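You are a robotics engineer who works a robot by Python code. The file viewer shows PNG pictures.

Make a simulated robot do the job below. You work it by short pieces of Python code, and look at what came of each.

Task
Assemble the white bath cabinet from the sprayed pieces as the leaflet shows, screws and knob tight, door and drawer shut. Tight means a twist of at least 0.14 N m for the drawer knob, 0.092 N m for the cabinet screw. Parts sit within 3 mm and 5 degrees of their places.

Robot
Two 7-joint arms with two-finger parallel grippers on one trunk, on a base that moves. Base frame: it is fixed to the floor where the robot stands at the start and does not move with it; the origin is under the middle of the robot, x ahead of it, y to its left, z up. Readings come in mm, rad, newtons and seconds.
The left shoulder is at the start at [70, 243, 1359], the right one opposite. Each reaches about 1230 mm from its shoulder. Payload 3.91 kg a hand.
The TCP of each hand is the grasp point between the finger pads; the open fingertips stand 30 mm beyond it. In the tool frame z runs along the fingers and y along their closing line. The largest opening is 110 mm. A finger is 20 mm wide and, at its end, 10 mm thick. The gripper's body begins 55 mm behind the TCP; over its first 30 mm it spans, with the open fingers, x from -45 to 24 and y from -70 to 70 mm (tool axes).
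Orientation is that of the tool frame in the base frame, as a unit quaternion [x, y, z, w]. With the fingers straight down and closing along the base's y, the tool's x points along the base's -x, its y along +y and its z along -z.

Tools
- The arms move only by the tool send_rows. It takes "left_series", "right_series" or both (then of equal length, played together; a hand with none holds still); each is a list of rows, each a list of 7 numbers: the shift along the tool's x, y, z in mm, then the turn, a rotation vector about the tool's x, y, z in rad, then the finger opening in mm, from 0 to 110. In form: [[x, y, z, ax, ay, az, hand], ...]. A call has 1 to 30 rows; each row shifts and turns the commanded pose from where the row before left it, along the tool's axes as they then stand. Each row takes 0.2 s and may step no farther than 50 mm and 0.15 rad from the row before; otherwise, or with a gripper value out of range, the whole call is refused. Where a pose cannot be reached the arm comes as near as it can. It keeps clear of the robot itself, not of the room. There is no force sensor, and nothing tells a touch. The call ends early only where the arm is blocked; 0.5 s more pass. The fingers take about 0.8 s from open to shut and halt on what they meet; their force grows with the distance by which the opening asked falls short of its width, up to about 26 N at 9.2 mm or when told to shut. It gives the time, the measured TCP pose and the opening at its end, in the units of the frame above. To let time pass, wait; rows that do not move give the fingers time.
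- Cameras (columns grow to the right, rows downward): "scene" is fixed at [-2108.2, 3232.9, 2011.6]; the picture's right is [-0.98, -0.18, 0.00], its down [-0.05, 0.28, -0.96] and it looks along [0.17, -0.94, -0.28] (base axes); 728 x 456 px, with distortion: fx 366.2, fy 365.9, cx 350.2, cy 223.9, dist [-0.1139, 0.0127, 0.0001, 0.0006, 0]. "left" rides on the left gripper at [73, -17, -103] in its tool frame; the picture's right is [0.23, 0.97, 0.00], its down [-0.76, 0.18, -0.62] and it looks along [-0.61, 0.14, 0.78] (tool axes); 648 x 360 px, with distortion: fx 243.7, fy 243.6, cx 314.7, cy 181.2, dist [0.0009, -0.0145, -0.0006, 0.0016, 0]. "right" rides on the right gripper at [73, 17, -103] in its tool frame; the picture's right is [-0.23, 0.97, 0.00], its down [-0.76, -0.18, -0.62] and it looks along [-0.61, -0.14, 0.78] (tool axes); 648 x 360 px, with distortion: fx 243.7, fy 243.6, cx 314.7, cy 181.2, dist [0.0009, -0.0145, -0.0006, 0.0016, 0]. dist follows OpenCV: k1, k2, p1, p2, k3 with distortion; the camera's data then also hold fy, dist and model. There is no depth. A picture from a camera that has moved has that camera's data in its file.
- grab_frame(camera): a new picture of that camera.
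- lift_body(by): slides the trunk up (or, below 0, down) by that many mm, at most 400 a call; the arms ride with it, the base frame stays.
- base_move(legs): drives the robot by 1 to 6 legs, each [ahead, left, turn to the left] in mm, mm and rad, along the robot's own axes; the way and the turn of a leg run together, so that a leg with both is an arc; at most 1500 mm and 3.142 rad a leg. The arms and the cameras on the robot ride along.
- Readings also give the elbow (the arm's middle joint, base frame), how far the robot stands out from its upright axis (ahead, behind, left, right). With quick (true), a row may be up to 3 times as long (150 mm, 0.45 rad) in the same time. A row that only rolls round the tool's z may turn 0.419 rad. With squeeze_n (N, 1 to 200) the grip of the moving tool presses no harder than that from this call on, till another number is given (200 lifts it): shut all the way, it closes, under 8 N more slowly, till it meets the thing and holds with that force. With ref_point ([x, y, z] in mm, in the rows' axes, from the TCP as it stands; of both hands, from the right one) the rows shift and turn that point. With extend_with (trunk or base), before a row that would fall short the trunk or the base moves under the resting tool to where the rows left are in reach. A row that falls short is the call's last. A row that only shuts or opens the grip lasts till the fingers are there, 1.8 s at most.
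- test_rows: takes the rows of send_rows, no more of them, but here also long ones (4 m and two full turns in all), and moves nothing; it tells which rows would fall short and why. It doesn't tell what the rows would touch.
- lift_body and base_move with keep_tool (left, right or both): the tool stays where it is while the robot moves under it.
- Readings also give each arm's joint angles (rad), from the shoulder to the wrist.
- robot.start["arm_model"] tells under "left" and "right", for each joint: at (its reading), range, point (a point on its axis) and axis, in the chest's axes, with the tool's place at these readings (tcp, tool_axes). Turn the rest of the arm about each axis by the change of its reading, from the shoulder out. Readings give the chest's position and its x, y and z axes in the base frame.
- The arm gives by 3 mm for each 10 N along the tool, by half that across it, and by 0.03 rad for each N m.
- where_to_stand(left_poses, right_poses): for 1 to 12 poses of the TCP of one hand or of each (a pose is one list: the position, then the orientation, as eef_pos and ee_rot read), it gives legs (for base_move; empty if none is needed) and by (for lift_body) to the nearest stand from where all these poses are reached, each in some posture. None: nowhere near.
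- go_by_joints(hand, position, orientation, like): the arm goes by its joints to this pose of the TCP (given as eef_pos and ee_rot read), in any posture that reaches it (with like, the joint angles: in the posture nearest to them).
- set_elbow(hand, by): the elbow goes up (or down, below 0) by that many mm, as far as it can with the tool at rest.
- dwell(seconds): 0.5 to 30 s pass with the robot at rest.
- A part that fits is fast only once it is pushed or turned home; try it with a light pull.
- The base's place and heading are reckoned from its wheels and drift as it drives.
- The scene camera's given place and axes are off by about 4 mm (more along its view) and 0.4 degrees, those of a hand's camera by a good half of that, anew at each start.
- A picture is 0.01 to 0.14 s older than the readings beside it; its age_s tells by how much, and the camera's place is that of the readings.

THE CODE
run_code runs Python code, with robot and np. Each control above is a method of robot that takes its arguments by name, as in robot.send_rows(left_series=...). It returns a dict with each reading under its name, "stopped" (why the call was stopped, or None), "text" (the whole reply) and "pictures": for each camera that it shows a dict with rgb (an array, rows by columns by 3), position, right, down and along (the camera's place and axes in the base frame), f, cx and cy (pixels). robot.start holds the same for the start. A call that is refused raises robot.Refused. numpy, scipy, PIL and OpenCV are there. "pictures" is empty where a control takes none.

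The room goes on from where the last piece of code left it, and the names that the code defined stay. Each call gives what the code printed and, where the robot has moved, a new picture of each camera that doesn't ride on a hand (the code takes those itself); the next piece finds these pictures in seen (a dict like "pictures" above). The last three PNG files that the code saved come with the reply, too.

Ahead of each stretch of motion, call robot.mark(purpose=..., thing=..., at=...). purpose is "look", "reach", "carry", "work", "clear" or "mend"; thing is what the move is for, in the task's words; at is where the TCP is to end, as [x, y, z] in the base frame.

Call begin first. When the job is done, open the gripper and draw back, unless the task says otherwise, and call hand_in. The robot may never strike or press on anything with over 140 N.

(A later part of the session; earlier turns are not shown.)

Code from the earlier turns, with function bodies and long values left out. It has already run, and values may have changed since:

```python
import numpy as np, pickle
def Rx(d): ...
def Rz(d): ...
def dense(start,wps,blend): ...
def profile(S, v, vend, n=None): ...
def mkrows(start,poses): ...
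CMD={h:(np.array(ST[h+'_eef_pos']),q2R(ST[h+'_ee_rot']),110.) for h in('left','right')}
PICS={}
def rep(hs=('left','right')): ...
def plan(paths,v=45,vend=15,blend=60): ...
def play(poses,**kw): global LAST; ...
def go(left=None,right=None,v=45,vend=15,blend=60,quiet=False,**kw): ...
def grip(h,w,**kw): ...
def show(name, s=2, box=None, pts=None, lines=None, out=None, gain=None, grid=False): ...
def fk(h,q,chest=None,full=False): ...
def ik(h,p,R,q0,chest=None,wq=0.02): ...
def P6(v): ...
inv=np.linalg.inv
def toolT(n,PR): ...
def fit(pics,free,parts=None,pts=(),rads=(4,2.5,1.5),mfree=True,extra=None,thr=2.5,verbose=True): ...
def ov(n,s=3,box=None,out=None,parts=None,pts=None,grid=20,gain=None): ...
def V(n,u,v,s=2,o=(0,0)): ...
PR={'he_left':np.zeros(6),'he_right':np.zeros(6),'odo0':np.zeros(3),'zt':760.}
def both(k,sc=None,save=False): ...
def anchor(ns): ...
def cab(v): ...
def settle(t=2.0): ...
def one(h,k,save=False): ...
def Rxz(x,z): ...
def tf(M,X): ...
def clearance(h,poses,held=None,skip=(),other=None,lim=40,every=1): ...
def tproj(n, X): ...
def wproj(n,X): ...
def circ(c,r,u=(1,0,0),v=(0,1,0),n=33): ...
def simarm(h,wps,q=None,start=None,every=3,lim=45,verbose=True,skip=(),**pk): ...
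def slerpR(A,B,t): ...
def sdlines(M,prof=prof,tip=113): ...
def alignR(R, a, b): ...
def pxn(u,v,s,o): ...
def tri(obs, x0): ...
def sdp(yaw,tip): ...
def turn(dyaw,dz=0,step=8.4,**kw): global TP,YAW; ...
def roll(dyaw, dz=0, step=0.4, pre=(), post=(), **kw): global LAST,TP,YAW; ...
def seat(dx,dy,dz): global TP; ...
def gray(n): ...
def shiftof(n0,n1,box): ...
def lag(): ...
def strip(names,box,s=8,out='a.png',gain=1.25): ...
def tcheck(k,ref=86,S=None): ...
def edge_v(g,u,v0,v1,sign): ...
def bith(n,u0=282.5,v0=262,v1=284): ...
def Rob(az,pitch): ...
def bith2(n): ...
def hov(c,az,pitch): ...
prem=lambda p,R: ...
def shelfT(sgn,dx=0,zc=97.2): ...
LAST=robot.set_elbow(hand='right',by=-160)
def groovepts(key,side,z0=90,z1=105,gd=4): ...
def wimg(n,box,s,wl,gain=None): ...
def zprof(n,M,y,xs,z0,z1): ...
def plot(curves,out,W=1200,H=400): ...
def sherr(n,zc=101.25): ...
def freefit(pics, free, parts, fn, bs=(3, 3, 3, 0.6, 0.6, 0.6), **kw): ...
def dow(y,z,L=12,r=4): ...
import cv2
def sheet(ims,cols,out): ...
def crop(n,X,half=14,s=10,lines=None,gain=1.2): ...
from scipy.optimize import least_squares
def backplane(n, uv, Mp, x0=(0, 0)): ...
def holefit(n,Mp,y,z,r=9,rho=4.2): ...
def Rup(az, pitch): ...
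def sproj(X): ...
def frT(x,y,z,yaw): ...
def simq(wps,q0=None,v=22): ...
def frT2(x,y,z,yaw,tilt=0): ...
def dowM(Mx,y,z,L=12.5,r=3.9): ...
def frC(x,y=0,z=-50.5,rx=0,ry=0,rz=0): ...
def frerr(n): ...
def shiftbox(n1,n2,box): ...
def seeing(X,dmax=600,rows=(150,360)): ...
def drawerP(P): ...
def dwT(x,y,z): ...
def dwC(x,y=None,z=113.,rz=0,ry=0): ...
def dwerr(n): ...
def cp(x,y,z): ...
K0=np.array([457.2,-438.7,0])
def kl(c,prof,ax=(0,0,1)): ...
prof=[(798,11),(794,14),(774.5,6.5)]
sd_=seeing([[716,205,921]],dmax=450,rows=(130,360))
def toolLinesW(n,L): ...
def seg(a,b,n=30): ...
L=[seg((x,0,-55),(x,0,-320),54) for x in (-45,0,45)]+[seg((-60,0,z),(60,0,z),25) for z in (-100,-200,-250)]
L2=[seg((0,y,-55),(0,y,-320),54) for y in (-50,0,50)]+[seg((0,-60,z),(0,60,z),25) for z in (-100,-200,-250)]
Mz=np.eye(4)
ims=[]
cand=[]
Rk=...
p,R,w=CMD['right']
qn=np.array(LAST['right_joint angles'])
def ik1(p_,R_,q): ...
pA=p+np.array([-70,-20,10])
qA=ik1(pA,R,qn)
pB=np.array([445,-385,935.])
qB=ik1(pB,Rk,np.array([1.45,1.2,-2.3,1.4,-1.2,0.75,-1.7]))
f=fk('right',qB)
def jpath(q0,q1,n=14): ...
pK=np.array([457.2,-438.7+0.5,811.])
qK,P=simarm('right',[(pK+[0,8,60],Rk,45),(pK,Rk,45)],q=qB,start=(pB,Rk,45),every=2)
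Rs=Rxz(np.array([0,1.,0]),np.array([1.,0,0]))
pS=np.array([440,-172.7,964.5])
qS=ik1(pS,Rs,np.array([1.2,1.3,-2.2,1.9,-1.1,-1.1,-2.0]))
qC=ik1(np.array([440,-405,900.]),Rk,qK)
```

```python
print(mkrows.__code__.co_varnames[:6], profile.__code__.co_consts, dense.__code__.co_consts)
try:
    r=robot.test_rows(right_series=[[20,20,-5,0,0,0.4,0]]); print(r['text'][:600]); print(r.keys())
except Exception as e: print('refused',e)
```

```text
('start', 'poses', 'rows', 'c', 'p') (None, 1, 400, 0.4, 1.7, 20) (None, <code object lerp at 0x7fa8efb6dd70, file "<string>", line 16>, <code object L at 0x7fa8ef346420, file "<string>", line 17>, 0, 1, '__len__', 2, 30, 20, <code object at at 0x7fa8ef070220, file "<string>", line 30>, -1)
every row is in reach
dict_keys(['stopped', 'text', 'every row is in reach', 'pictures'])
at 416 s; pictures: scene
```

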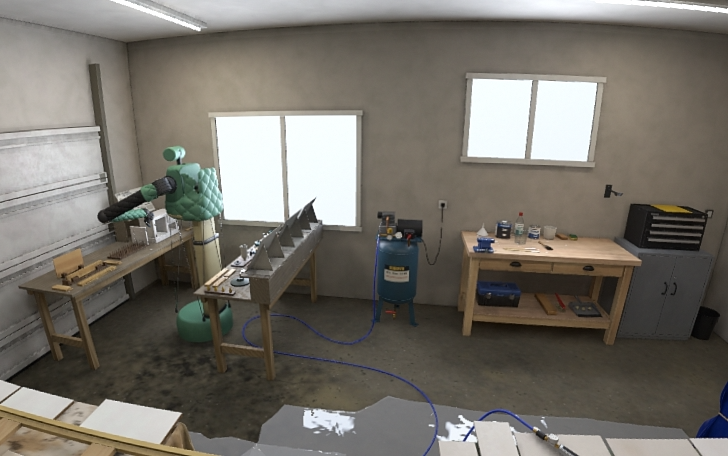

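```python
anchor(['R138'])
p,R,w=CMD['right']
pK=np.array([457.2,-439.5,811.])
zK=Rk[:,2]
pre=pK-zK*55
P0=plan({'right':[(np.array([450,-195,1003.]),R,15),(np.array([420,-290,985.]),R,30),(np.array([432,-385,930.]),R,42),(pre+[0,4,22],R,46),(pre,R,46)]},v=36,vend=8,blend=50)['right']
n=len(P0); print(n)
ang=np.zeros(n); rr=np.array([0,0.12,0.3,0.39,0.41,0.41,0.41,0.41,0.36,0.22,0.11]); rr*=np.pi/rr.sum()
ang[:len(rr)]=np.cumsum(rr); ang[len(rr):]=np.pi
print(rr.max())
Pk=[]
Rflip=R@Rz(180)
for i,(a,b,c) in enumerate(P0):
    Ri=R@Rz(np.degrees(ang[i]))
    if i>=len(rr): Ri=slerpR(Rflip,Rk,(i-len(rr)+1)/(n-len(rr)))
    Pk.append((a,Ri,c))
q=qn.copy()
for i,ps in enumerate(Pk):
    q=ik1(ps[0],ps[1],q); print(i,np.round(ps[0]),np.round(ps[1][:,0],2),q.round(2))
qPre=q
clearance('right',Pk,lim=50)
# then pitch up to the stud
for nm,Rt in [('cam+y',Rs),('cam below',Rxz(np.array([0,0,-1.]),np.array([1.,0,0]))),('cam up',Rxz(np.array([0,0,1.]),np.array([1.,0,0])))]:
    print(nm)
    _=simarm('right',[(np.array([445,-400,900.]),Rk,0),(np.array([430,-260,950.]),slerpR(Rk,Rt,0.6),0),(pS,Rt,0)],q=qPre,start=(pre,Rk,0),every=3)
```

```text
right true-cmd [-1.38 -2.39  0.43] [ 0.09  0.13 -0.12]
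13
0.4102079579528074
0 [ 488. -180. 1003.] [-0. -1. -0.] [ 1.32  1.32 -1.82  1.77  1.39 -1.11 -1.08]
1 [ 464. -191. 1003.] [-0.12 -0.99  0.  ] [ 1.31  1.36 -1.82  1.8   1.38 -1.1  -0.97]
2 [ 443. -216.  999.] [-0.41 -0.91  0.  ] [ 1.3   1.41 -1.82  1.81  1.39 -1.08 -0.71]
3 [ 433. -248.  993.] [-0.73 -0.69  0.  ] [ 1.29  1.44 -1.82  1.77  1.4  -1.06 -0.39]
4 [ 426. -279.  984.] [-0.94 -0.34  0.  ] [ 1.27  1.45 -1.83  1.73  1.43 -1.04 -0.04]
5 [ 424. -310.  972.] [-1.    0.06  0.  ] [ 1.26  1.45 -1.83  1.67  1.46 -1.01  0.3 ]
6 [ 426. -340.  956.] [-0.89  0.46  0.  ] [ 1.24  1.44 -1.84  1.59  1.5  -0.98  0.64]
7 [ 430. -369.  939.] [-0.63  0.77  0.  ] [ 1.21  1.42 -1.84  1.5   1.54 -0.95  0.97]
8 [ 438. -395.  920.] [-0.32  0.95  0.  ] [ 1.19  1.38 -1.85  1.41  1.6  -0.92  1.26]
9 [ 450. -420.  900.] [-0.11  0.99  0.  ] [ 1.16  1.33 -1.85  1.3   1.66 -0.9   1.4 ]
10 [ 456. -433.  885.] [0. 1. 0.] [ 1.14  1.3  -1.85  1.23  1.7  -0.89  1.46]
11 [ 457. -437.  873.] [ 0.    1.   -0.01] [ 1.13  1.28 -1.85  1.21  1.7  -0.87  1.46]
12 [ 457. -438.  866.] [ 0.    1.   -0.03] [ 1.12  1.28 -1.86  1.2   1.69 -0.85  1.46]
right 13 {('fingers', 'wall'): (np.float64(48.2), 12), ('body', 'wall'): (np.float64(14.2), 12), ('body', 'frame'): (np.float64(24.7), 3), ('body', 'drawer'): (np.float64(44.8), 3), ('body', 'top'): (np.float64(27.2), 0), ('fingers', 'drawer'): (np.float64(10.0), 0), ('fingers', 'frame'): (np.float64(18.5), 0), ('fingers', 'top'): (np.float64(40.3), 0)}
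cam+y
0 [ 453. -425.  877.] [ 1.14  1.3  -1.86  1.26  1.65 -0.86  1.51] 0.0 [  74. -352. 1387.]
3 [ 440. -357.  915.] [ 1.15  1.45 -1.85  1.57  1.38 -0.59  1.8 ] 0.0 [   5. -372. 1420.]
6 [ 434. -299.  936.] [ 1.    1.52 -1.78  1.77  0.43 -0.28  2.71] 0.1 [ -36. -377. 1431.]
9 [ 432. -243.  953.] [-0.59  1.17  0.01  1.86 -0.24 -0.26  2.95] 0.0 [-170. -332. 1273.]
12 [ 438. -189.  962.] [-0.47  0.64  0.21  1.85 -0.53  0.01  2.76] 0.0 [-242. -161. 1073.]
14 [ 440. -173.  964.] [-0.42  0.49  0.27  1.84 -0.57  0.14  2.68] 0.0 [-240.  -94. 1026.]
right n 15 ikerr 0.3 margin 0.01 arm clear {'wall': (26, 0)}
cam below
0 [ 453. -426.  877.] [ 1.14  1.3  -1.86  1.26  1.65 -0.86  1.51] 0.0 [  74. -352. 1387.]
3 [ 442. -368.  912.] [ 1.17  1.41 -1.87  1.57  1.18 -0.76  1.79] 0.0 [  23. -368. 1415.]
6 [ 437. -324.  927.] [ 1.12  1.46 -1.87  1.76  0.54 -0.69  2.13] 0.0 [  -5. -373. 1420.]
9 [ 432. -281.  943.] [ 1.04  1.48 -1.87  1.88 -0.1  -0.75  2.44] 0.0 [ -15. -374. 1418.]
12 [ 432. -239.  954.] [ 0.96  1.45 -1.9   1.92 -0.62 -0.89  2.6 ] 0.0 [  -8. -371. 1404.]
15 [ 437. -198.  960.] [ 0.92  1.4  -1.93  1.88 -1.04 -1.04  2.64] 0.0 [  10. -365. 1383.]
18 [ 440. -173.  964.] [ 0.9   1.36 -1.95  1.84 -1.26 -1.12  2.63] 0.0 [  23. -361. 1369.]
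right n 19 ikerr 0.0 margin 0.36 arm clear {'wall': (26, 0)}
cam up
0 [ 453. -425.  877.] [ 1.14  1.3  -1.86  1.26  1.65 -0.86  1.51] 0.0 [  74. -352. 1387.]
3 [ 442. -368.  912.] [ 1.14  1.42 -1.83  1.46  1.76 -0.71  1.64] 0.0 [  20. -368. 1413.]
6 [ 437. -324.  927.] [ 1.06  1.49 -1.8   1.57  2.11 -0.41  1.57] 0.0 [ -18. -375. 1425.]
9 [ 432. -281.  943.] [-0.22  1.49 -0.52  1.68  2.85 -0.19  1.01] 0.3 [ -66. -375. 1404.]
12 [ 432. -239.  954.] [-0.58  1.15  0.04  1.76  2.85 -0.13  0.98] 0.0 [-173. -330. 1268.]
15 [ 437. -198.  960.] [-0.5   0.77  0.17  1.81  2.83 -0.11  0.92] 0.0 [-233. -213. 1116.]
18 [ 440. -173.  964.] [-0.43  0.52  0.25  1.84  2.83 -0.12  0.87] 0.0 [-241. -107. 1034.]
right n 19 ikerr 0.3 margin 0.01 arm clear {'wall': (27, 0)}
at 416 s; pictures: none, as the robot has not moved
```

```python
robot.mark(purpose='reach',thing='drawer knob',at=[457,-439,811])
sv=dict(CMD)
try:
    ok=play({'right':Pk}); print(ok)
    rep(('right',))
    settle(1.5)
    both(139)
    ov('R139',2,out='a.png',gain=1.3)
except robot.Refused as e:
    print('refused',e); CMD.update(sv)
```

```text
refused row 3 steps farther than a row can; nothing moved
at 416 s; pictures: scene
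```

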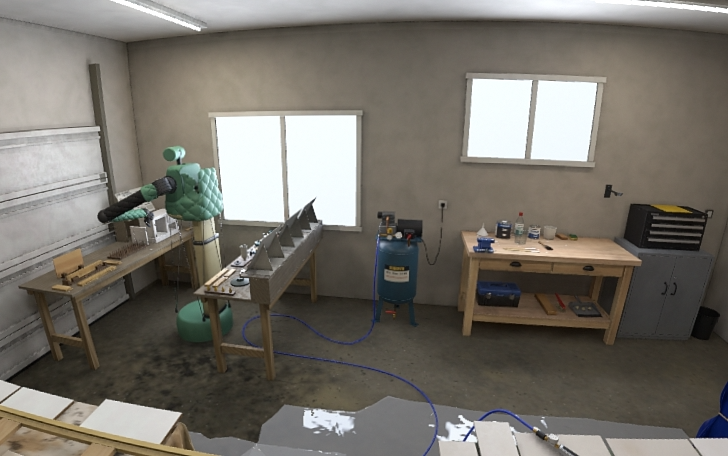

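```python
rows=mkrows(CMD['right'],Pk); print(np.round(rows[2],6), CMD['right'][0])
p,R,w=CMD['right']
wps=[(np.array([455,-190,1003.]),R@Rz(20),10),(np.array([425,-255,992.]),R@Rz(75),25),(np.array([425,-330,962.]),R@Rz(128),36),(np.array([440,-400,915.]),R@Rz(170),44),(pre+[0,3,14],Rk,46),(pre,Rk,46)]
P=plan({'right':wps},v=46,vend=10,blend=50)['right']; print(len(P))
clearance('right',P,lim=40)
q,_=simarm('right',wps,every=100)
```

```text
[27.894 17.254  3.666 -0.    -0.     0.3   18.327] [ 500.866 -174.778 1002.477]
26
right 26 {('body', 'wall'): (np.float64(14.2), 25), ('body', 'frame'): (np.float64(25.1), 5), ('body', 'drawer'): (np.float64(39.5), 14), ('body', 'top'): (np.float64(27.2), 0), ('fingers', 'drawer'): (np.float64(5.2), 0), ('fingers', 'frame'): (np.float64(13.7), 0), ('fingers', 'top'): (np.float64(35.5), 0)}
0 [ 494. -177. 1003.] [ 1.32  1.31 -1.82  1.76  1.4  -1.11 -1.03] 0.0 [  84. -353. 1419.]
25 [ 457. -438.  866.] [ 1.11  1.28 -1.85  1.2   1.68 -0.86  1.46] 0.0 [  83. -347. 1378.]
right n 26 ikerr 0.0 margin 0.7 arm clear {'wall': (14, 25)}
at 416 s; pictures: none, as the robot has not moved
```

```python
robot.mark(purpose='reach',thing='drawer knob',at=[457,-439,811])
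wps[-2]=(pre+[0,6,14],Rk,46); wps[-1]=(pre+[0,3,0],Rk,46)
go(right=wps,v=48,vend=12,blend=50)
settle(1.5)
both(139)
ov('R139',2,out='a.png',gain=1.3)
ims=[crop('L139',tf(toolT('R139',PR),np.array([[0,0,-100]]))[0],half=70,s=6,gain=1.6)]
sheet(ims,1,'b.png')
```

```text
right pos [ 459.  -438.5  864.1] err [ 1.8 -3.4 -1.9] rot err deg [0.12 0.25 0.16] w 46.2 j [1.117, 1.293, -1.848, 1.216, 1.684, -0.85, 1.461] elb [73.9, -339.9, 1385.1]
t 422.0 stopped None trunk [-924.0, 16.0] base [-141.7, 409.8, -0.02]
at 422 s; pictures: scene, a.png, b.png
```

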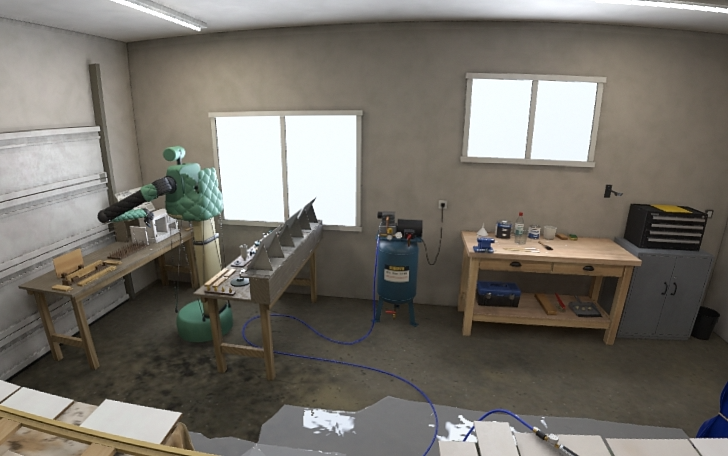

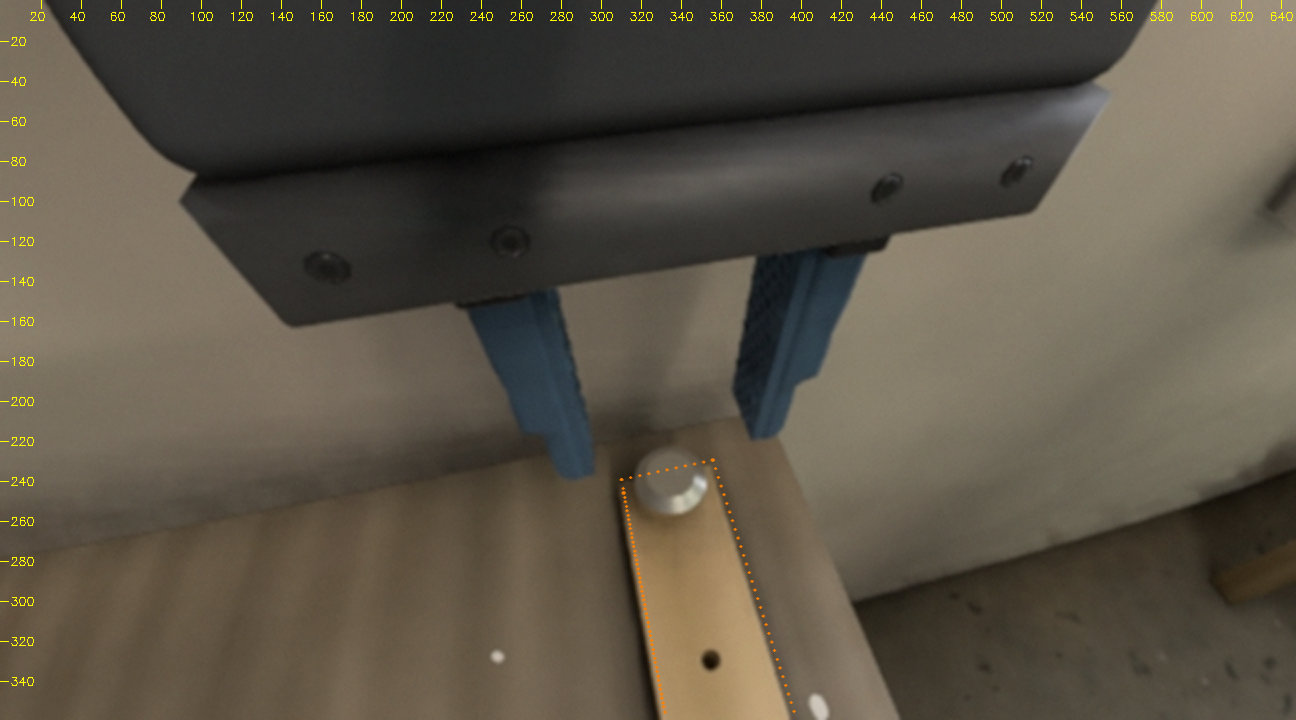

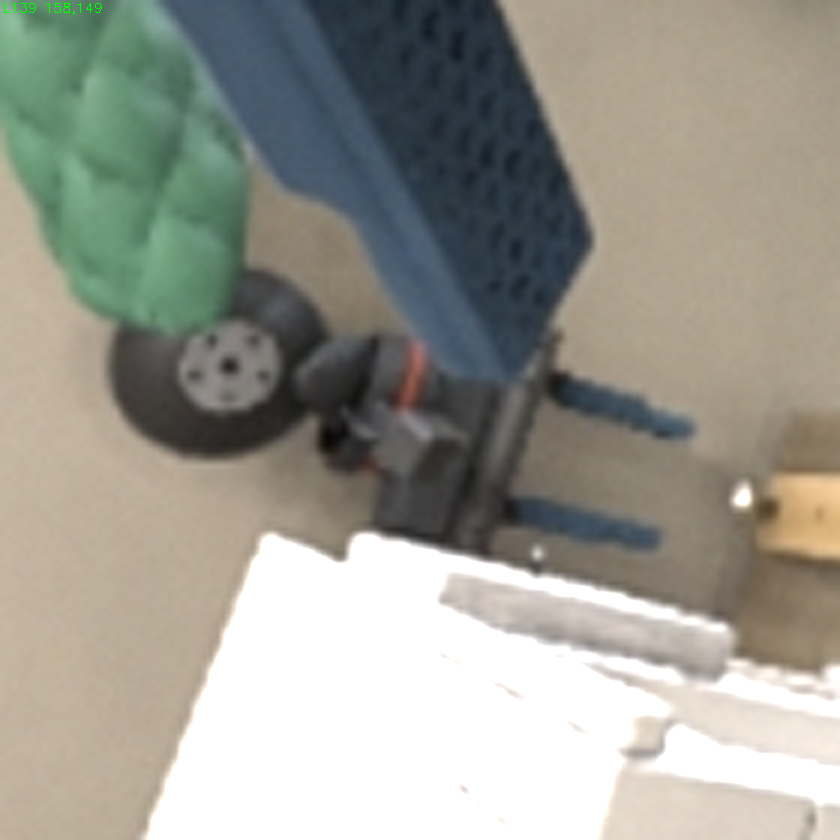

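```python
fit(['R139'],{},parts=['holder'],rads=(4,2.5,1.5))
for u,v in [(430,301),(500,284),(590,253)]:
    print('wall',np.round(backplane('R139',(u,v),Mz,(300,-490)),1))
ims=[crop('R139',[457.2,-438.7,790],half=26,s=16,gain=1.6)]
sheet(ims,1,'a.png')
```

```text
R139 holder:92/0.06 pts [] m [-1.14 -1.76 -0.27  0.04 -0.03 -0.07]
wall [  82.5 -500. ]
wall [-205.4 -493. ]
wall [-659.9 -508.5]
at 422 s; pictures: a.png
```

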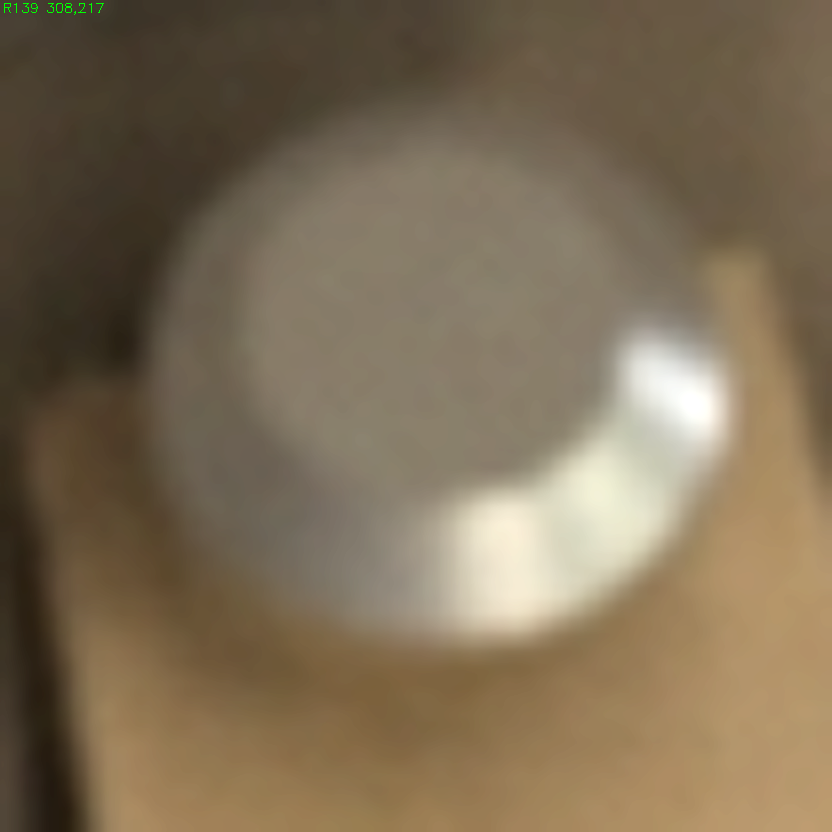

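```python
def cpx(o,s,pts): return [(o[0]+a/s-0.5,o[1]+b/s-0.5) for a,b in pts]
obs={'R139':(cpx((308,217),16,[(143,390),(733,400),(450,645),(600,600),(200,215),(690,240),(430,100),(215,565)]),cpx((308,217),16,[(245,335),(620,340),(450,492),(420,140),(560,455),(300,445)])),
'R61':(cpx((389,151),6,[(82,145),(245,274),(366,190),(120,215),(320,250),(105,90)]),cpx((389,151),6,[(142,120),(240,202),(334,155),(175,175),(300,190)])),
'R52':(cpx((444,152),6,[(99,130),(256,266),(362,195),(156,222)]),cpx((444,152),6,[(162,115),(246,199),(196,172)]))}
def ray(n,uv):
    c=np.array(V(n,0,0)[0]['position'])
    a=backplane(n,uv,Mz@np.eye(4),(457,-438)) if False else None
    Mp=Mz.copy(); Mp[2,3]=790
    a=backplane(n,uv,Mp,(457,-438)); X=np.array([a[0],a[1],790.])
    return c,(X-c)/np.linalg.norm(X-c)
rays={n:[[ray(n,uv) for uv in pts] for pts in o] for n,o in obs.items()}
def res(x):
    cx,cy,z1,r1,z2,r2=x; out=[]
    for n,(A,B) in rays.items():
        for (c,d) in A: X=c+d*(z1-c[2])/d[2]; out.append(np.hypot(X[0]-cx,X[1]-cy)-r1)
        for (c,d) in B: X=c+d*(z2-c[2])/d[2]; out.append(np.hypot(X[0]-cx,X[1]-cy)-r2)
    return np.array(out)
s_=least_squares(res,[457,-439,794,14,798,9]); print(s_.x.round(2),res(s_.x).round(2))
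KN=s_.x
Tt=toolT('R139',PR); print('knob in tool',tf(inv(Tt),np.array([[KN[0],KN[1],KN[2]-3]])).round(2)); print(Tt.round(3))
```

```text
[ 456.32 -438.78  796.71   13.7   801.23    8.89] [ 0.08  0.33  0.31  0.3  -0.24 -0.12 -0.16  0.66 -0.03 -0.34 -0.05 -0.04  0.09  0.12 -0.09  0.2   0.23 -0.35 -0.66 -0.29 -0.08  0.1   0.48  0.09 -0.27 -0.27  0.23  0.13 -0.28 -0.23  0.22 -0.07]
knob in tool [[-1.27 -2.16 71.23]]
[[  -0.005    1.      -0.002  458.623]
 [   1.       0.005   -0.025 -435.693]
 [  -0.025   -0.002   -1.     864.872]
 [   0.       0.       0.       1.   ]]
at 422 s; pictures: none, as the robot has not moved
```

```python
anchor(['R139'])
p,R,w=CMD['right']
Rk2=Rx(-1.0)@Rxz(np.array([0,1.,0]),np.array([0,0,-1.]))
pg=np.array([KN[0],KN[1],793.6])-Rk2@np.array([0,-0.6,20])
print(pg)
robot.mark(purpose='reach',thing='drawer knob',at=[round(float(x)) for x in pg])
go(right=[(pg+[0,0.5,25],Rk2,42),(pg,Rk2,38)],v=18,vend=5,blend=10)
settle(1.0)
one('right',140)
Tt=toolT('R140',PR)
ims=[crop('R140',[KN[0],KN[1],793],half=50,s=8,gain=1.6,lines=kl(np.array([KN[0],KN[1],0]),[(KN[2],KN[3]),(KN[4],KN[5])]))]
sheet(ims,1,'a.png')
```

```text
right true-cmd [ 1.42 -0.63 -1.11] [0.04 0.13 0.31]
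[ 456.924 -438.435  813.597]
right pos [ 458.2 -441.   813.2] err [ 1.3 -2.6 -0.4] rot err deg [ 0.19 -0.16  0.16] w 38.4 j [1.026, 1.225, -1.827, 1.112, 1.754, -0.791, 1.396] elb [99.5, -328.8, 1354.5]
t 424.1 stopped None trunk [-924.0, 16.0] base [-141.7, 409.8, -0.02]
at 424 s; pictures: scene, a.png
```

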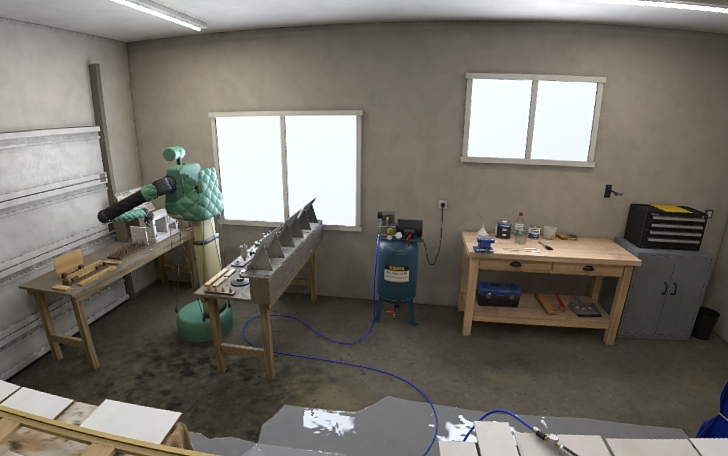

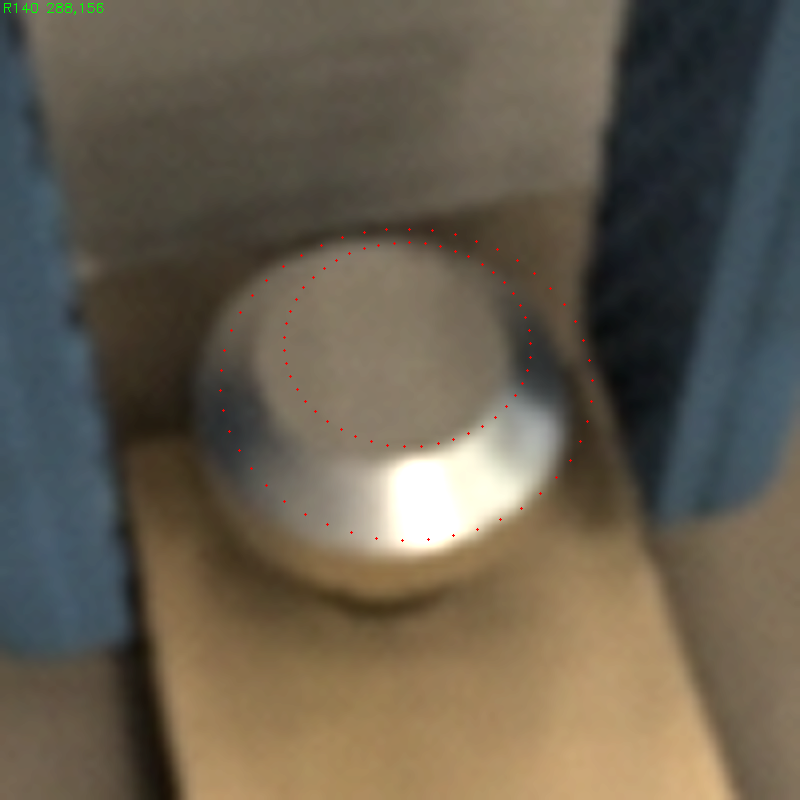

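```python
def knobfit(n,o,s,rim,top,r1=13.8,r2=9.0,dz=4.5,z0=None):
    # circles in the tool frame, axis along tool z
    def dist(uv,c,r):
        P=np.array(tproj(n,np.array(circ(c,r,(1,0,0),(0,1,0),361))))
        d=np.hypot(*(P-np.array(uv)).T); i=d.argmin(); cen=np.array(tproj(n,np.array([c],float)))[0]
        return d[i]*np.sign(np.hypot(*(np.array(uv)-cen))-np.hypot(*(P[i]-cen)))
    A=cpx(o,s,rim);B=cpx(o,s,top)
    def f(x):
        c=np.array(x[:3]); out=[dist(uv,c,x[3]) for uv in A]+[dist(uv,c-[0,0,dz],r2) for uv in B]
        out.append((x[3]-r1)/0.3)
        if z0 is not None: out.append((x[2]-z0[0])/z0[1])
        return out
    r=least_squares(f,[0,-0.6,17,r1],diff_step=None,x_scale=1.0,method='trf',jac='3-point')
    return r.x.round(2),np.round(r.fun,2)
print(knobfit('R140',(288,156),8,[(193,400),(570,405),(410,556),(390,236),(250,280),(500,265),(520,505),(260,515)],[(255,350),(512,352),(395,456),(470,430),(300,430)],z0=(16.9,1.0)))
fit(['R140'],{},parts=['holder'],rads=(5,3,1.5))
Tt=toolT('R140',PR); print('knob in tool',tf(inv(Tt),np.array([[KN[0],KN[1],KN[2]]])).round(2))
```

```text
(array([ 0.11, -1.79, 16.92, 13.79]), array([ 0.15, -0.29,  0.44, -0.46, -0.21,  0.27, -0.09,  0.08,  0.28,  0.19, -0.4 , -0.17, -0.24, -0.03,  0.02]))
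R140 holder:115/0.10 pts [] m [-0.92 -2.15  0.85  0.04 -0.03 -0.09]
knob in tool [[-0.02 -1.66 17.32]]
at 424 s; pictures: none, as the robot has not moved
```

```python
p,R,w=CMD['right']
play({'right':[(p+R@np.array([0,-1.2,0]),R,33)]},squeeze_n=14)
grip('right',0,squeeze_n=14)
settle(0.5)
one('right',141)
print(LAST['right_width'])
sheet([crop('R141',[KN[0],KN[1],793],half=50,s=8,gain=1.6)],1,'a.png')
```

```text
right pos [ 458.3 -440.4  813.9] err [ 2.6 -2.   0.3] rot err deg [ 0.03 -0.33 -0.16] w 25.9 j [1.025, 1.227, -1.826, 1.115, 1.752, -0.785, 1.403] elb [97.9, -328.6, 1353.8]
t 425.8 stopped None trunk [-924.0, 16.0] base [-141.7, 409.7, -0.02]
25.9
at 426 s; pictures: scene, a.png
```

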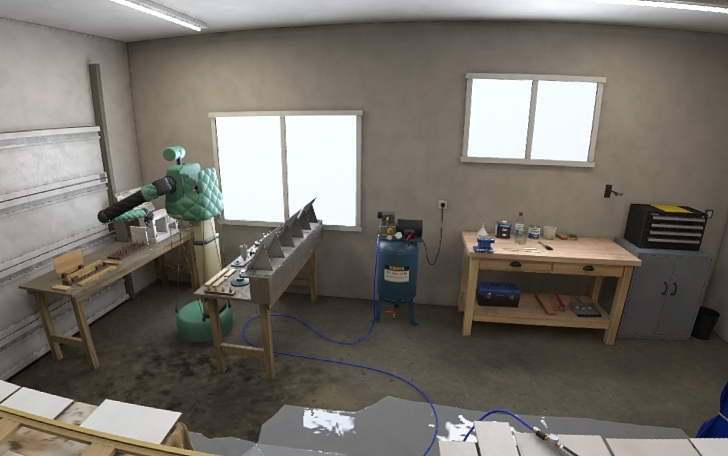

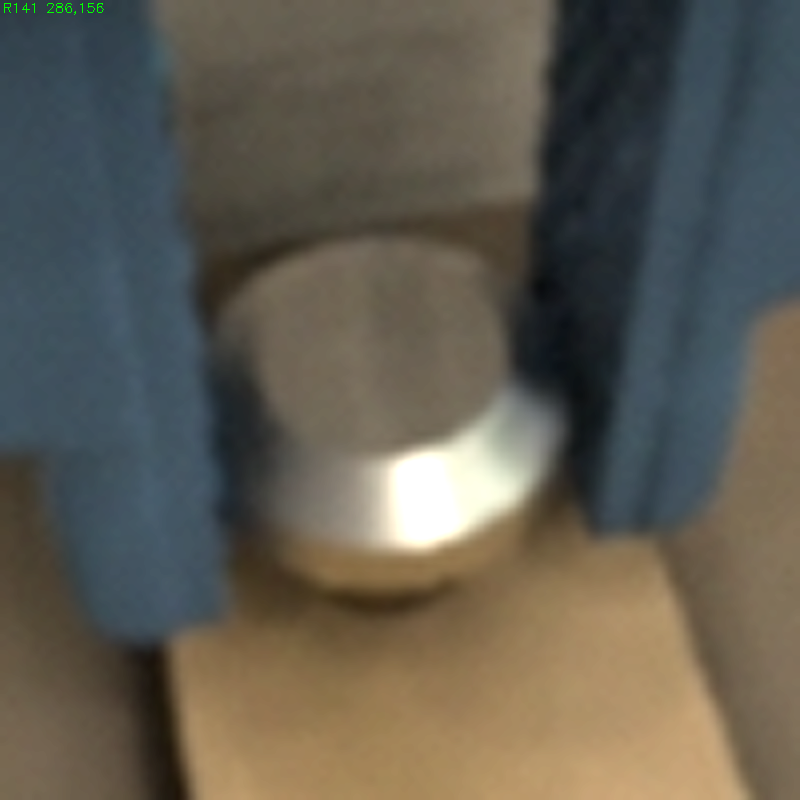

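```python
anchor(['R140']) if False else None
p,R,w=CMD['right']
Cc=cab([0,0,0,0,0,0])
STUD=tf(Cc@P6(PR['cDW']),np.array([[-22.35,0.3,41.55]]))[0]; print(STUD)
Rb=Cc[:3,:3]@Rxz(np.array([0,0,-1.]),np.array([1.,0,0]))
pS=STUD-Rb@np.array([0,-0.6,39.2+25])
wps=[(p+[0,1,22],R,0),(np.array([450,-415,880.]),slerpR(R,Rb,0.12),0),(np.array([430,-280,945.]),slerpR(R,Rb,0.62),0),(pS+[-8,-20,-2],slerpR(R,Rb,0.95),0),(pS,Rb,0)]
q,P=simarm('right',wps,every=4)
clearance('right',[(a,b,27) for a,b,c in P],lim=40)
robot.mark(purpose='carry',thing='drawer knob',at=[round(float(x)) for x in pS+[27,0,0]])
go(right=wps,v=42,vend=8,blend=40)
settle(1.5)
both(142)
ov('R142',2,out='a.png',gain=1.1); show('L142',8,box=(200,190,310,280),out='b.png')
```

```text
[ 507.274 -173.133  964.864]
0 [ 456. -437.  831.] [ 1.05  1.24 -1.83  1.14  1.72 -0.81  1.43] 0.0 [  96. -342. 1358.]
4 [ 445. -382.  896.] [ 1.09  1.42 -1.84  1.58  0.9  -0.63  1.9 ] 0.0 [  17. -371. 1407.]
8 [ 435. -313.  929.] [ 0.97  1.48 -1.8   1.82 -0.07 -0.68  2.43] 0.0 [ -16. -376. 1414.]
12 [ 432. -245.  952.] [ 0.88  1.45 -1.84  1.89 -0.78 -0.91  2.64] 0.0 [ -11. -374. 1398.]
16 [ 440. -181.  964.] [ 0.84  1.37 -1.87  1.84 -1.23 -1.09  2.63] 0.0 [  15. -365. 1368.]
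17 [ 443. -172.  965.] [ 0.84  1.36 -1.87  1.84 -1.27 -1.11  2.61] 0.0 [  19. -363. 1364.]
right n 18 ikerr 0.0 margin 0.35 arm clear {'wall': (13, 0)}
right 18 {('body', 'wall'): (np.float64(14.2), 0), ('fingers', 'holder'): (np.float64(26.6), 0)}
right pos [ 444.1 -175.8  963.7] err [ 1.  -3.3 -1.2] rot err deg [ 0.07 -0.24  0.06] w 25.9 j [0.831, 1.37, -1.871, 1.838, -1.283, -1.122, 2.632] elb [15.1, -354.5, 1371.8]
t 430.2 stopped None trunk [-924.0, 16.0] base [-141.7, 409.8, -0.02]
at 430 s; pictures: scene, a.png, b.png
```

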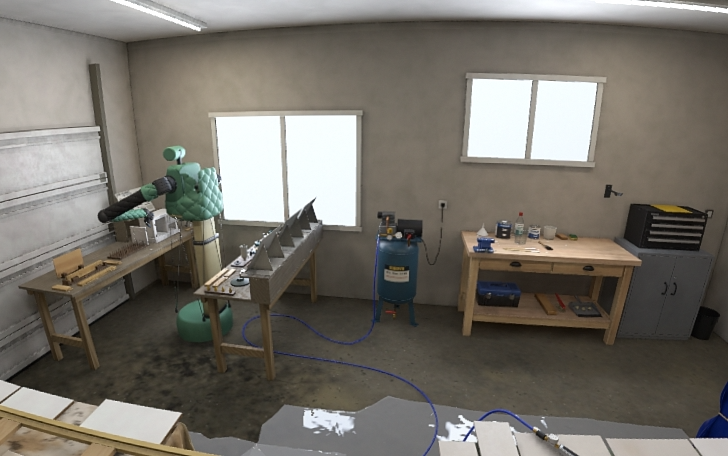

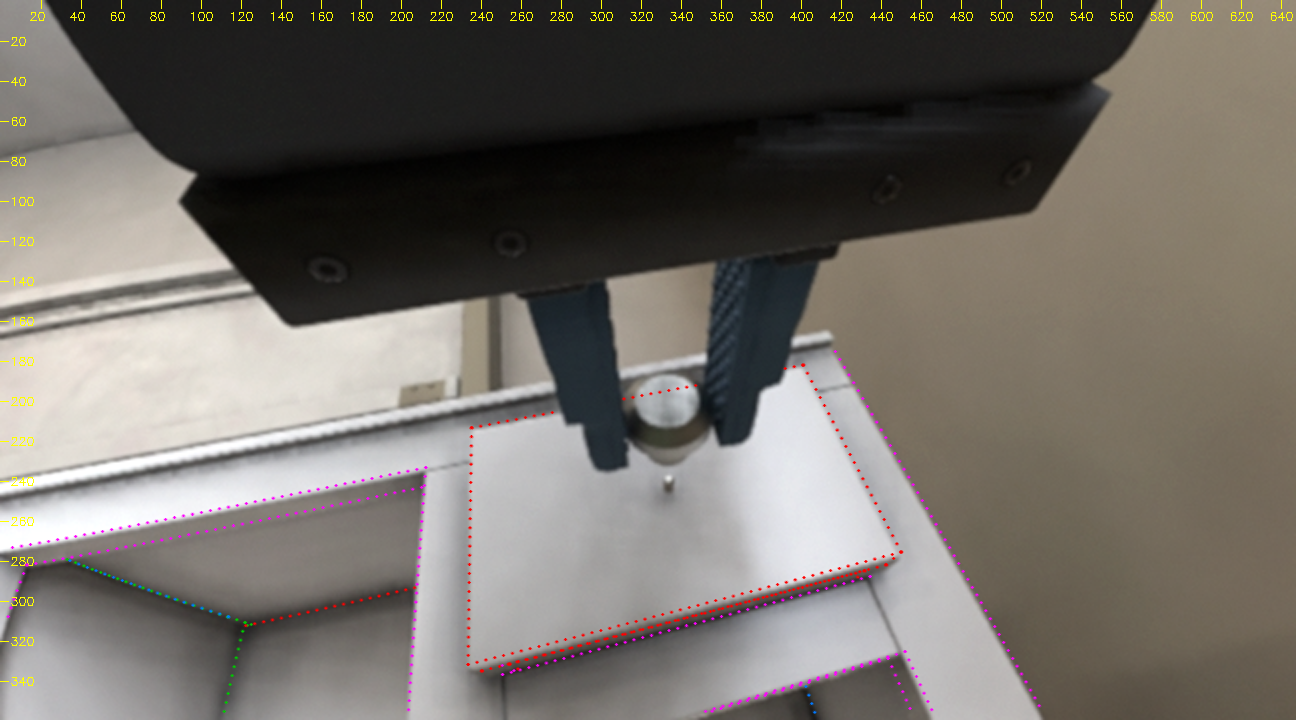

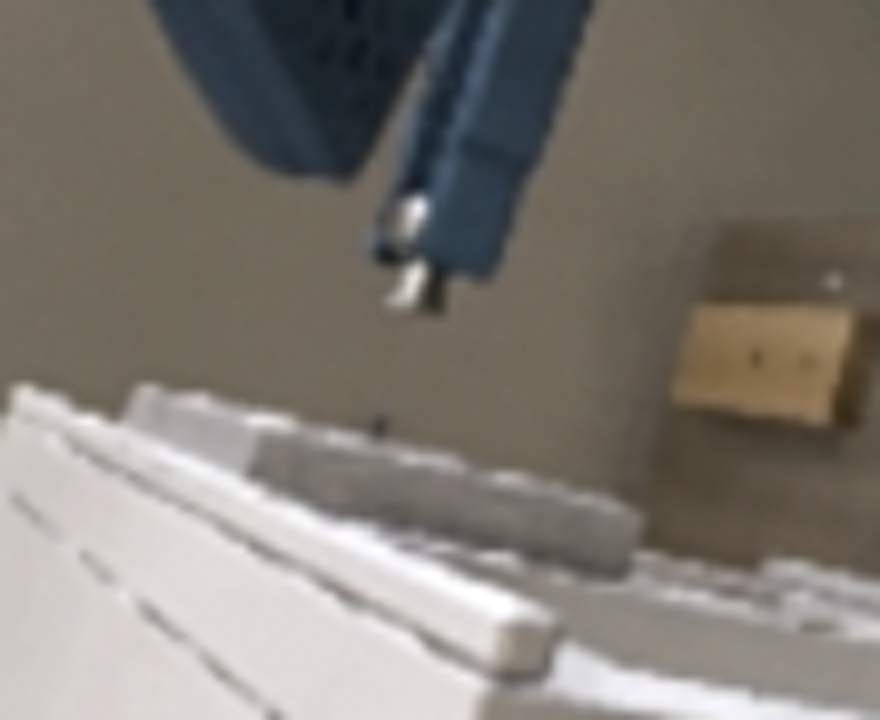

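```python
fit(['R142','L142'],{'cDW':(.7,1.5,1.,.3,.3,.5)},parts=['drawer','base','frame','top','LS'],rads=(4,2.5,1.5))
STUD=tf(cab([0,0,0,0,0,0])@P6(PR['cDW']),np.array([[-22.35,0.3,41.55]]))[0]; print(STUD)
def tcrop(n,o,size,s,TL=(),WL=(),gain=1.2):
    im=np.ascontiguousarray(PICS[n]['rgb'][::-1,::-1])[o[1]:o[1]+size[1],o[0]:o[0]+size[0]]
    c=np.clip(cv2.resize(im,None,fx=s,fy=s,interpolation=cv2.INTER_CUBIC).astype(float)*gain,0,255).astype(np.uint8).copy()
    for Ls,f,col in ((TL,tproj,(255,0,0)),(WL,wproj,(0,255,0))):
        for L in Ls:
            for a in np.array(f(n,np.array(L,float))):
                cv2.circle(c,(int((a[0]-o[0]+0.5)*s),int((a[1]-o[1]+0.5)*s)),1,col,-1)
    return c
def knobL(x=0.,y=-0.7,z=17.,ax=0.,ay=0.,Lk=22.2,rf=7.):
    Mk=P6(np.array([x,y,z,ax,ay,0.]))
    return [tf(Mk,np.array(circ((0,0,zz),r,(1,0,0),(0,1,0),49))) for zz,r in [(-4.5,9),(0,13.8),(6,13.8),(Lk,rf)]]
def studL():
    Md=cab([0,0,0,0,0,0])@P6(PR['cDW'])
    return [tf(Md,np.array(circ((x,0.3,41.55),2,(0,1,0),(0,0,1),21))) for x in (-22.35,-14.6)]
a=tcrop('R142',(305,180),(60,74),11,gain=1.3); b=tcrop('R142',(305,180),(60,74),11,TL=knobL(),WL=studL(),gain=1.3)
sheet([a,b],2,'a.png')
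```

```text
R142 LS:31/0.41 frame:288/0.53 top:22/0.37 drawer:176/0.21 pts [] m [-0.47 -0.5  -1.42  0.06  0.33  0.08]
L142 base:27/0.71 frame:248/0.36 top:85/0.10 drawer:43/0.45 pts [0.1, 0.2, 0.2] m [-0.18  0.04  0.67 -0.12  0.14  0.07]
  cDW [ -16.66 -101.03  110.57   -0.18    0.29    0.17] +- [0.22 0.16 0.11 0.1  0.21 0.15]
[ 507.25  -173.016  966.286]
at 430 s; pictures: a.png
```

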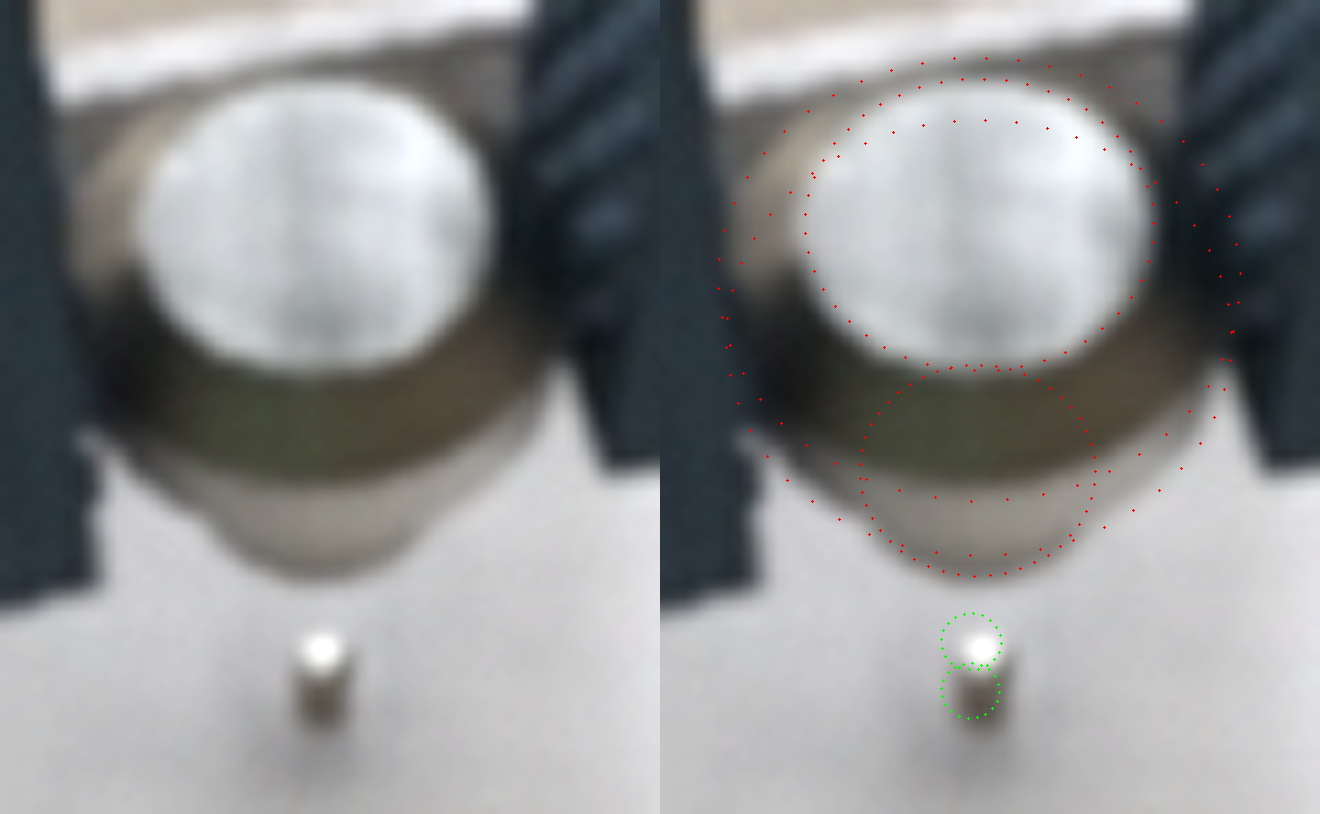

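```python
def studpt(n,uv,xw=None):
    Md=cab([0,0,0,0,0,0])@P6(PR['cDW'])@P6(np.array([-22.35,0,0,0,0,0]))
    a=backplane(n,uv,Md,(0,41)); return tf(Md,np.array([[0,a[0],a[1]]]))[0],a
Sw,a=studpt('R142',cpx((305,180),11,[(322,649)])[0]); print(Sw,a)
print('stud in tool',tf(inv(toolT('R142',PR)),Sw[None]).round(2))
anchor(['R142'])
p,R,w=CMD['right']
Md=cab([0,0,0,0,0,0])@P6(PR['cDW']); ax=Md[:3,0]; print(ax,R[:,2])
ax=np.array([1,0.002,-0.002]); ax/=np.linalg.norm(ax)
R1=alignR(R,R[:,2],ax)
p1=Sw-R1@np.array([0,-0.6,39.2+22]); print(p1-p)
def rollposes(p0,R0,total,dz,w=0,step=0.41,ramp=True,off=(0,-0.6)):
    n=int(np.ceil(abs(total)/step+(1 if ramp else 0)))
    wt=np.ones(n)
    if ramp: wt[0]=wt[-1]=0.5
    f=np.cumsum(wt)/wt.sum()
    return [(p0+R0[:,2]*dz*t,R0@Rz(np.degrees(total*t)),w) for t in f]
q7=LAST['right_joint angles'][6]; print(q7, LAST["right joints allow a turn about the tool's z of"])
PZ=[(p1,R1,0)]+rollposes(p1,R1,-(q7+2.88),13)
print(len(PZ),np.round(mkrows(CMD['right'],PZ)[:3],4))
play({'right':PZ}); rep(('right',))
settle(1.5)
both(143)
ov('R143',2,out='b.png',gain=1.1)
```

```text
[ 507.248 -173.585  965.618] [-0.265 40.879]
stud in tool [[ 0.38 -0.99 63.66]]
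right true-cmd [0.51 0.05 1.27] [ 0.2   0.12 -0.1 ]
[ 1.     0.002 -0.005] [ 1.    -0.003 -0.002]
[ 2.459 -0.685 -0.391]
2.632 [0.349, -5.585]
16 [[ 0.384 -0.679  2.462 -0.005 -0.    -0.     0.   ]
 [-0.     0.     0.464 -0.    -0.    -0.197  0.   ]
 [ 0.     0.     0.929 -0.    -0.    -0.394  0.   ]]
right pos [ 459.1 -176.4  964.2] err [ 0.1 -3.3 -1.5] rot err deg [ 0.   -0.28  0.08] w 25.9 j [1.059, 1.335, -2.119, 1.817, -1.248, -1.154, -2.85] elb [45.5, -356.1, 1385.5]
t 433.8 stopped None trunk [-924.0, 16.0] base [-141.7, 409.7, -0.02]
at 434 s; pictures: scene, b.png
```

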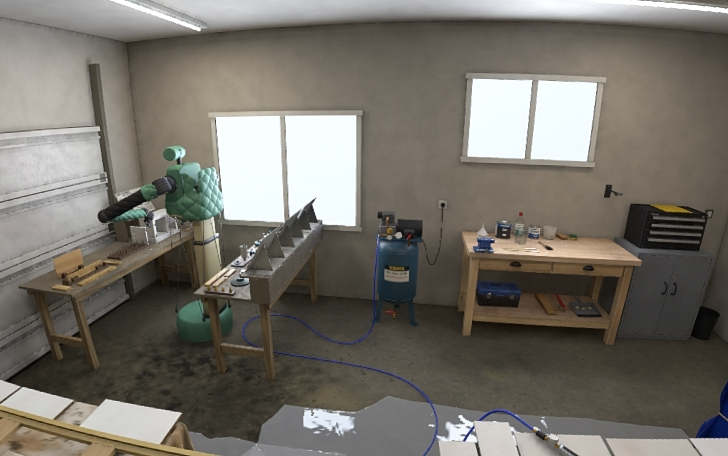

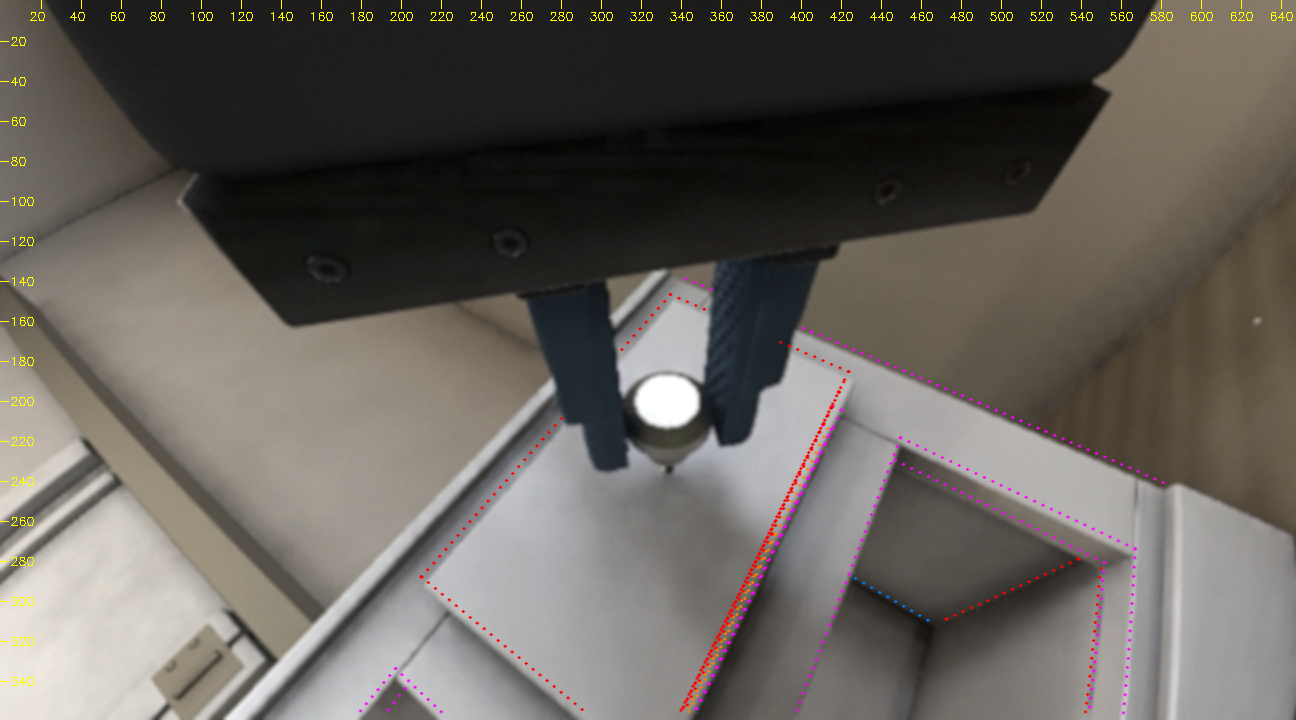

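```python
fit(['R143'],{},parts=['drawer','frame','top','LS'],rads=(5,3,2,1.5))
fit(['R142','R143','L142','L143'],{'cDW':(.7,1.5,1.,.3,.3,.5)},parts=['drawer','base','frame','top','LS'],rads=(3,2,1.5))
Sw,a=studpt('R142',cpx((305,180),11,[(322,649)])[0]); print(Sw,a)
SA=a.copy()
def studL():
    Md=cab([0,0,0,0,0,0])@P6(PR['cDW'])
    return [tf(Md,np.array(circ((x,SA[0],SA[1]),1.9,(0,1,0),(0,0,1),21))) for x in (-22.35,-14.6)]
def studtool(n):
    Md=cab([0,0,0,0,0,0])@P6(PR['cDW'])
    X=tf(inv(toolT(n,PR))@Md,np.array([[-22.35,SA[0],SA[1]],[-14.6,SA[0],SA[1]]])); print(n,'stud tip/root in tool',X.round(2).tolist(),'axis',((X[1]-X[0])/7.75).round(3)); return X
studtool('R142');studtool('R143')
def knobL(x=0.2,y=-0.7,z=17.,ax=0.,ay=0.7,Lk=22.2,rf=7.):
    Mk=P6(np.array([x,y,z,ax,ay,0.]))
    return [tf(Mk,np.array(circ((0,0,zz),r,(1,0,0),(0,1,0),49))) for zz,r in [(-4.5,9.3),(0,13.0),(6,13.0),(Lk,rf)]]
a=tcrop('R143',(305,180),(60,64),11,gain=1.3); b=tcrop('R143',(305,180),(60,64),11,TL=knobL(),WL=studL(),gain=1.3)
sheet([a,b],2,'a.png')
TW=[tf(toolT('R143',PR),l) for l in knobL()]
sheet([tcrop('L143',(235,215),(30,35),20,gain=1.3),tcrop('L143',(235,215),(30,35),20,WL=studL()+TW,gain=1.3)],2,'b.png')
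```

```text
R143 frame:257/0.32 drawer:97/0.42 pts [] m [-2.98  0.2  -1.02  0.16  0.2  -0.13]
R142 LS:30/0.51 frame:287/0.44 top:21/0.45 drawer:180/0.41 pts [] m [-0.87 -0.38 -1.44  0.1   0.43  0.08]
R143 base:25/0.51 frame:271/0.40 drawer:120/0.39 pts [] m [-2.12 -0.88 -1.08 -0.12 -0.02 -0.2 ]
L142 base:27/0.74 frame:247/0.35 top:85/0.11 drawer:44/0.31 pts [0.0, 0.2, 0.2] m [-0.18  0.04  0.77 -0.12  0.13  0.11]
L143 base:27/0.78 frame:247/0.32 top:85/0.12 drawer:44/0.26 pts [0.1, 0.3, 0.3] m [-0.1  -0.07  0.66 -0.1   0.15  0.1 ]
  cDW [ -16.77 -101.03  108.4    -0.24   -0.43    0.52] +- [0.17 0.11 0.09 0.07 0.15 0.1 ]
[ 506.601 -173.438  965.626] [-0.034 43.343]
R142 stud tip/root in tool [[0.65, -0.92, 63.04], [0.57, -0.83, 70.79]] axis [-0.011  0.012  1.   ]
R143 stud tip/root in tool [[0.47, -0.35, 47.5], [0.46, -0.32, 55.25]] axis [-0.001  0.003  1.   ]
at 434 s; pictures: a.png, b.png
```

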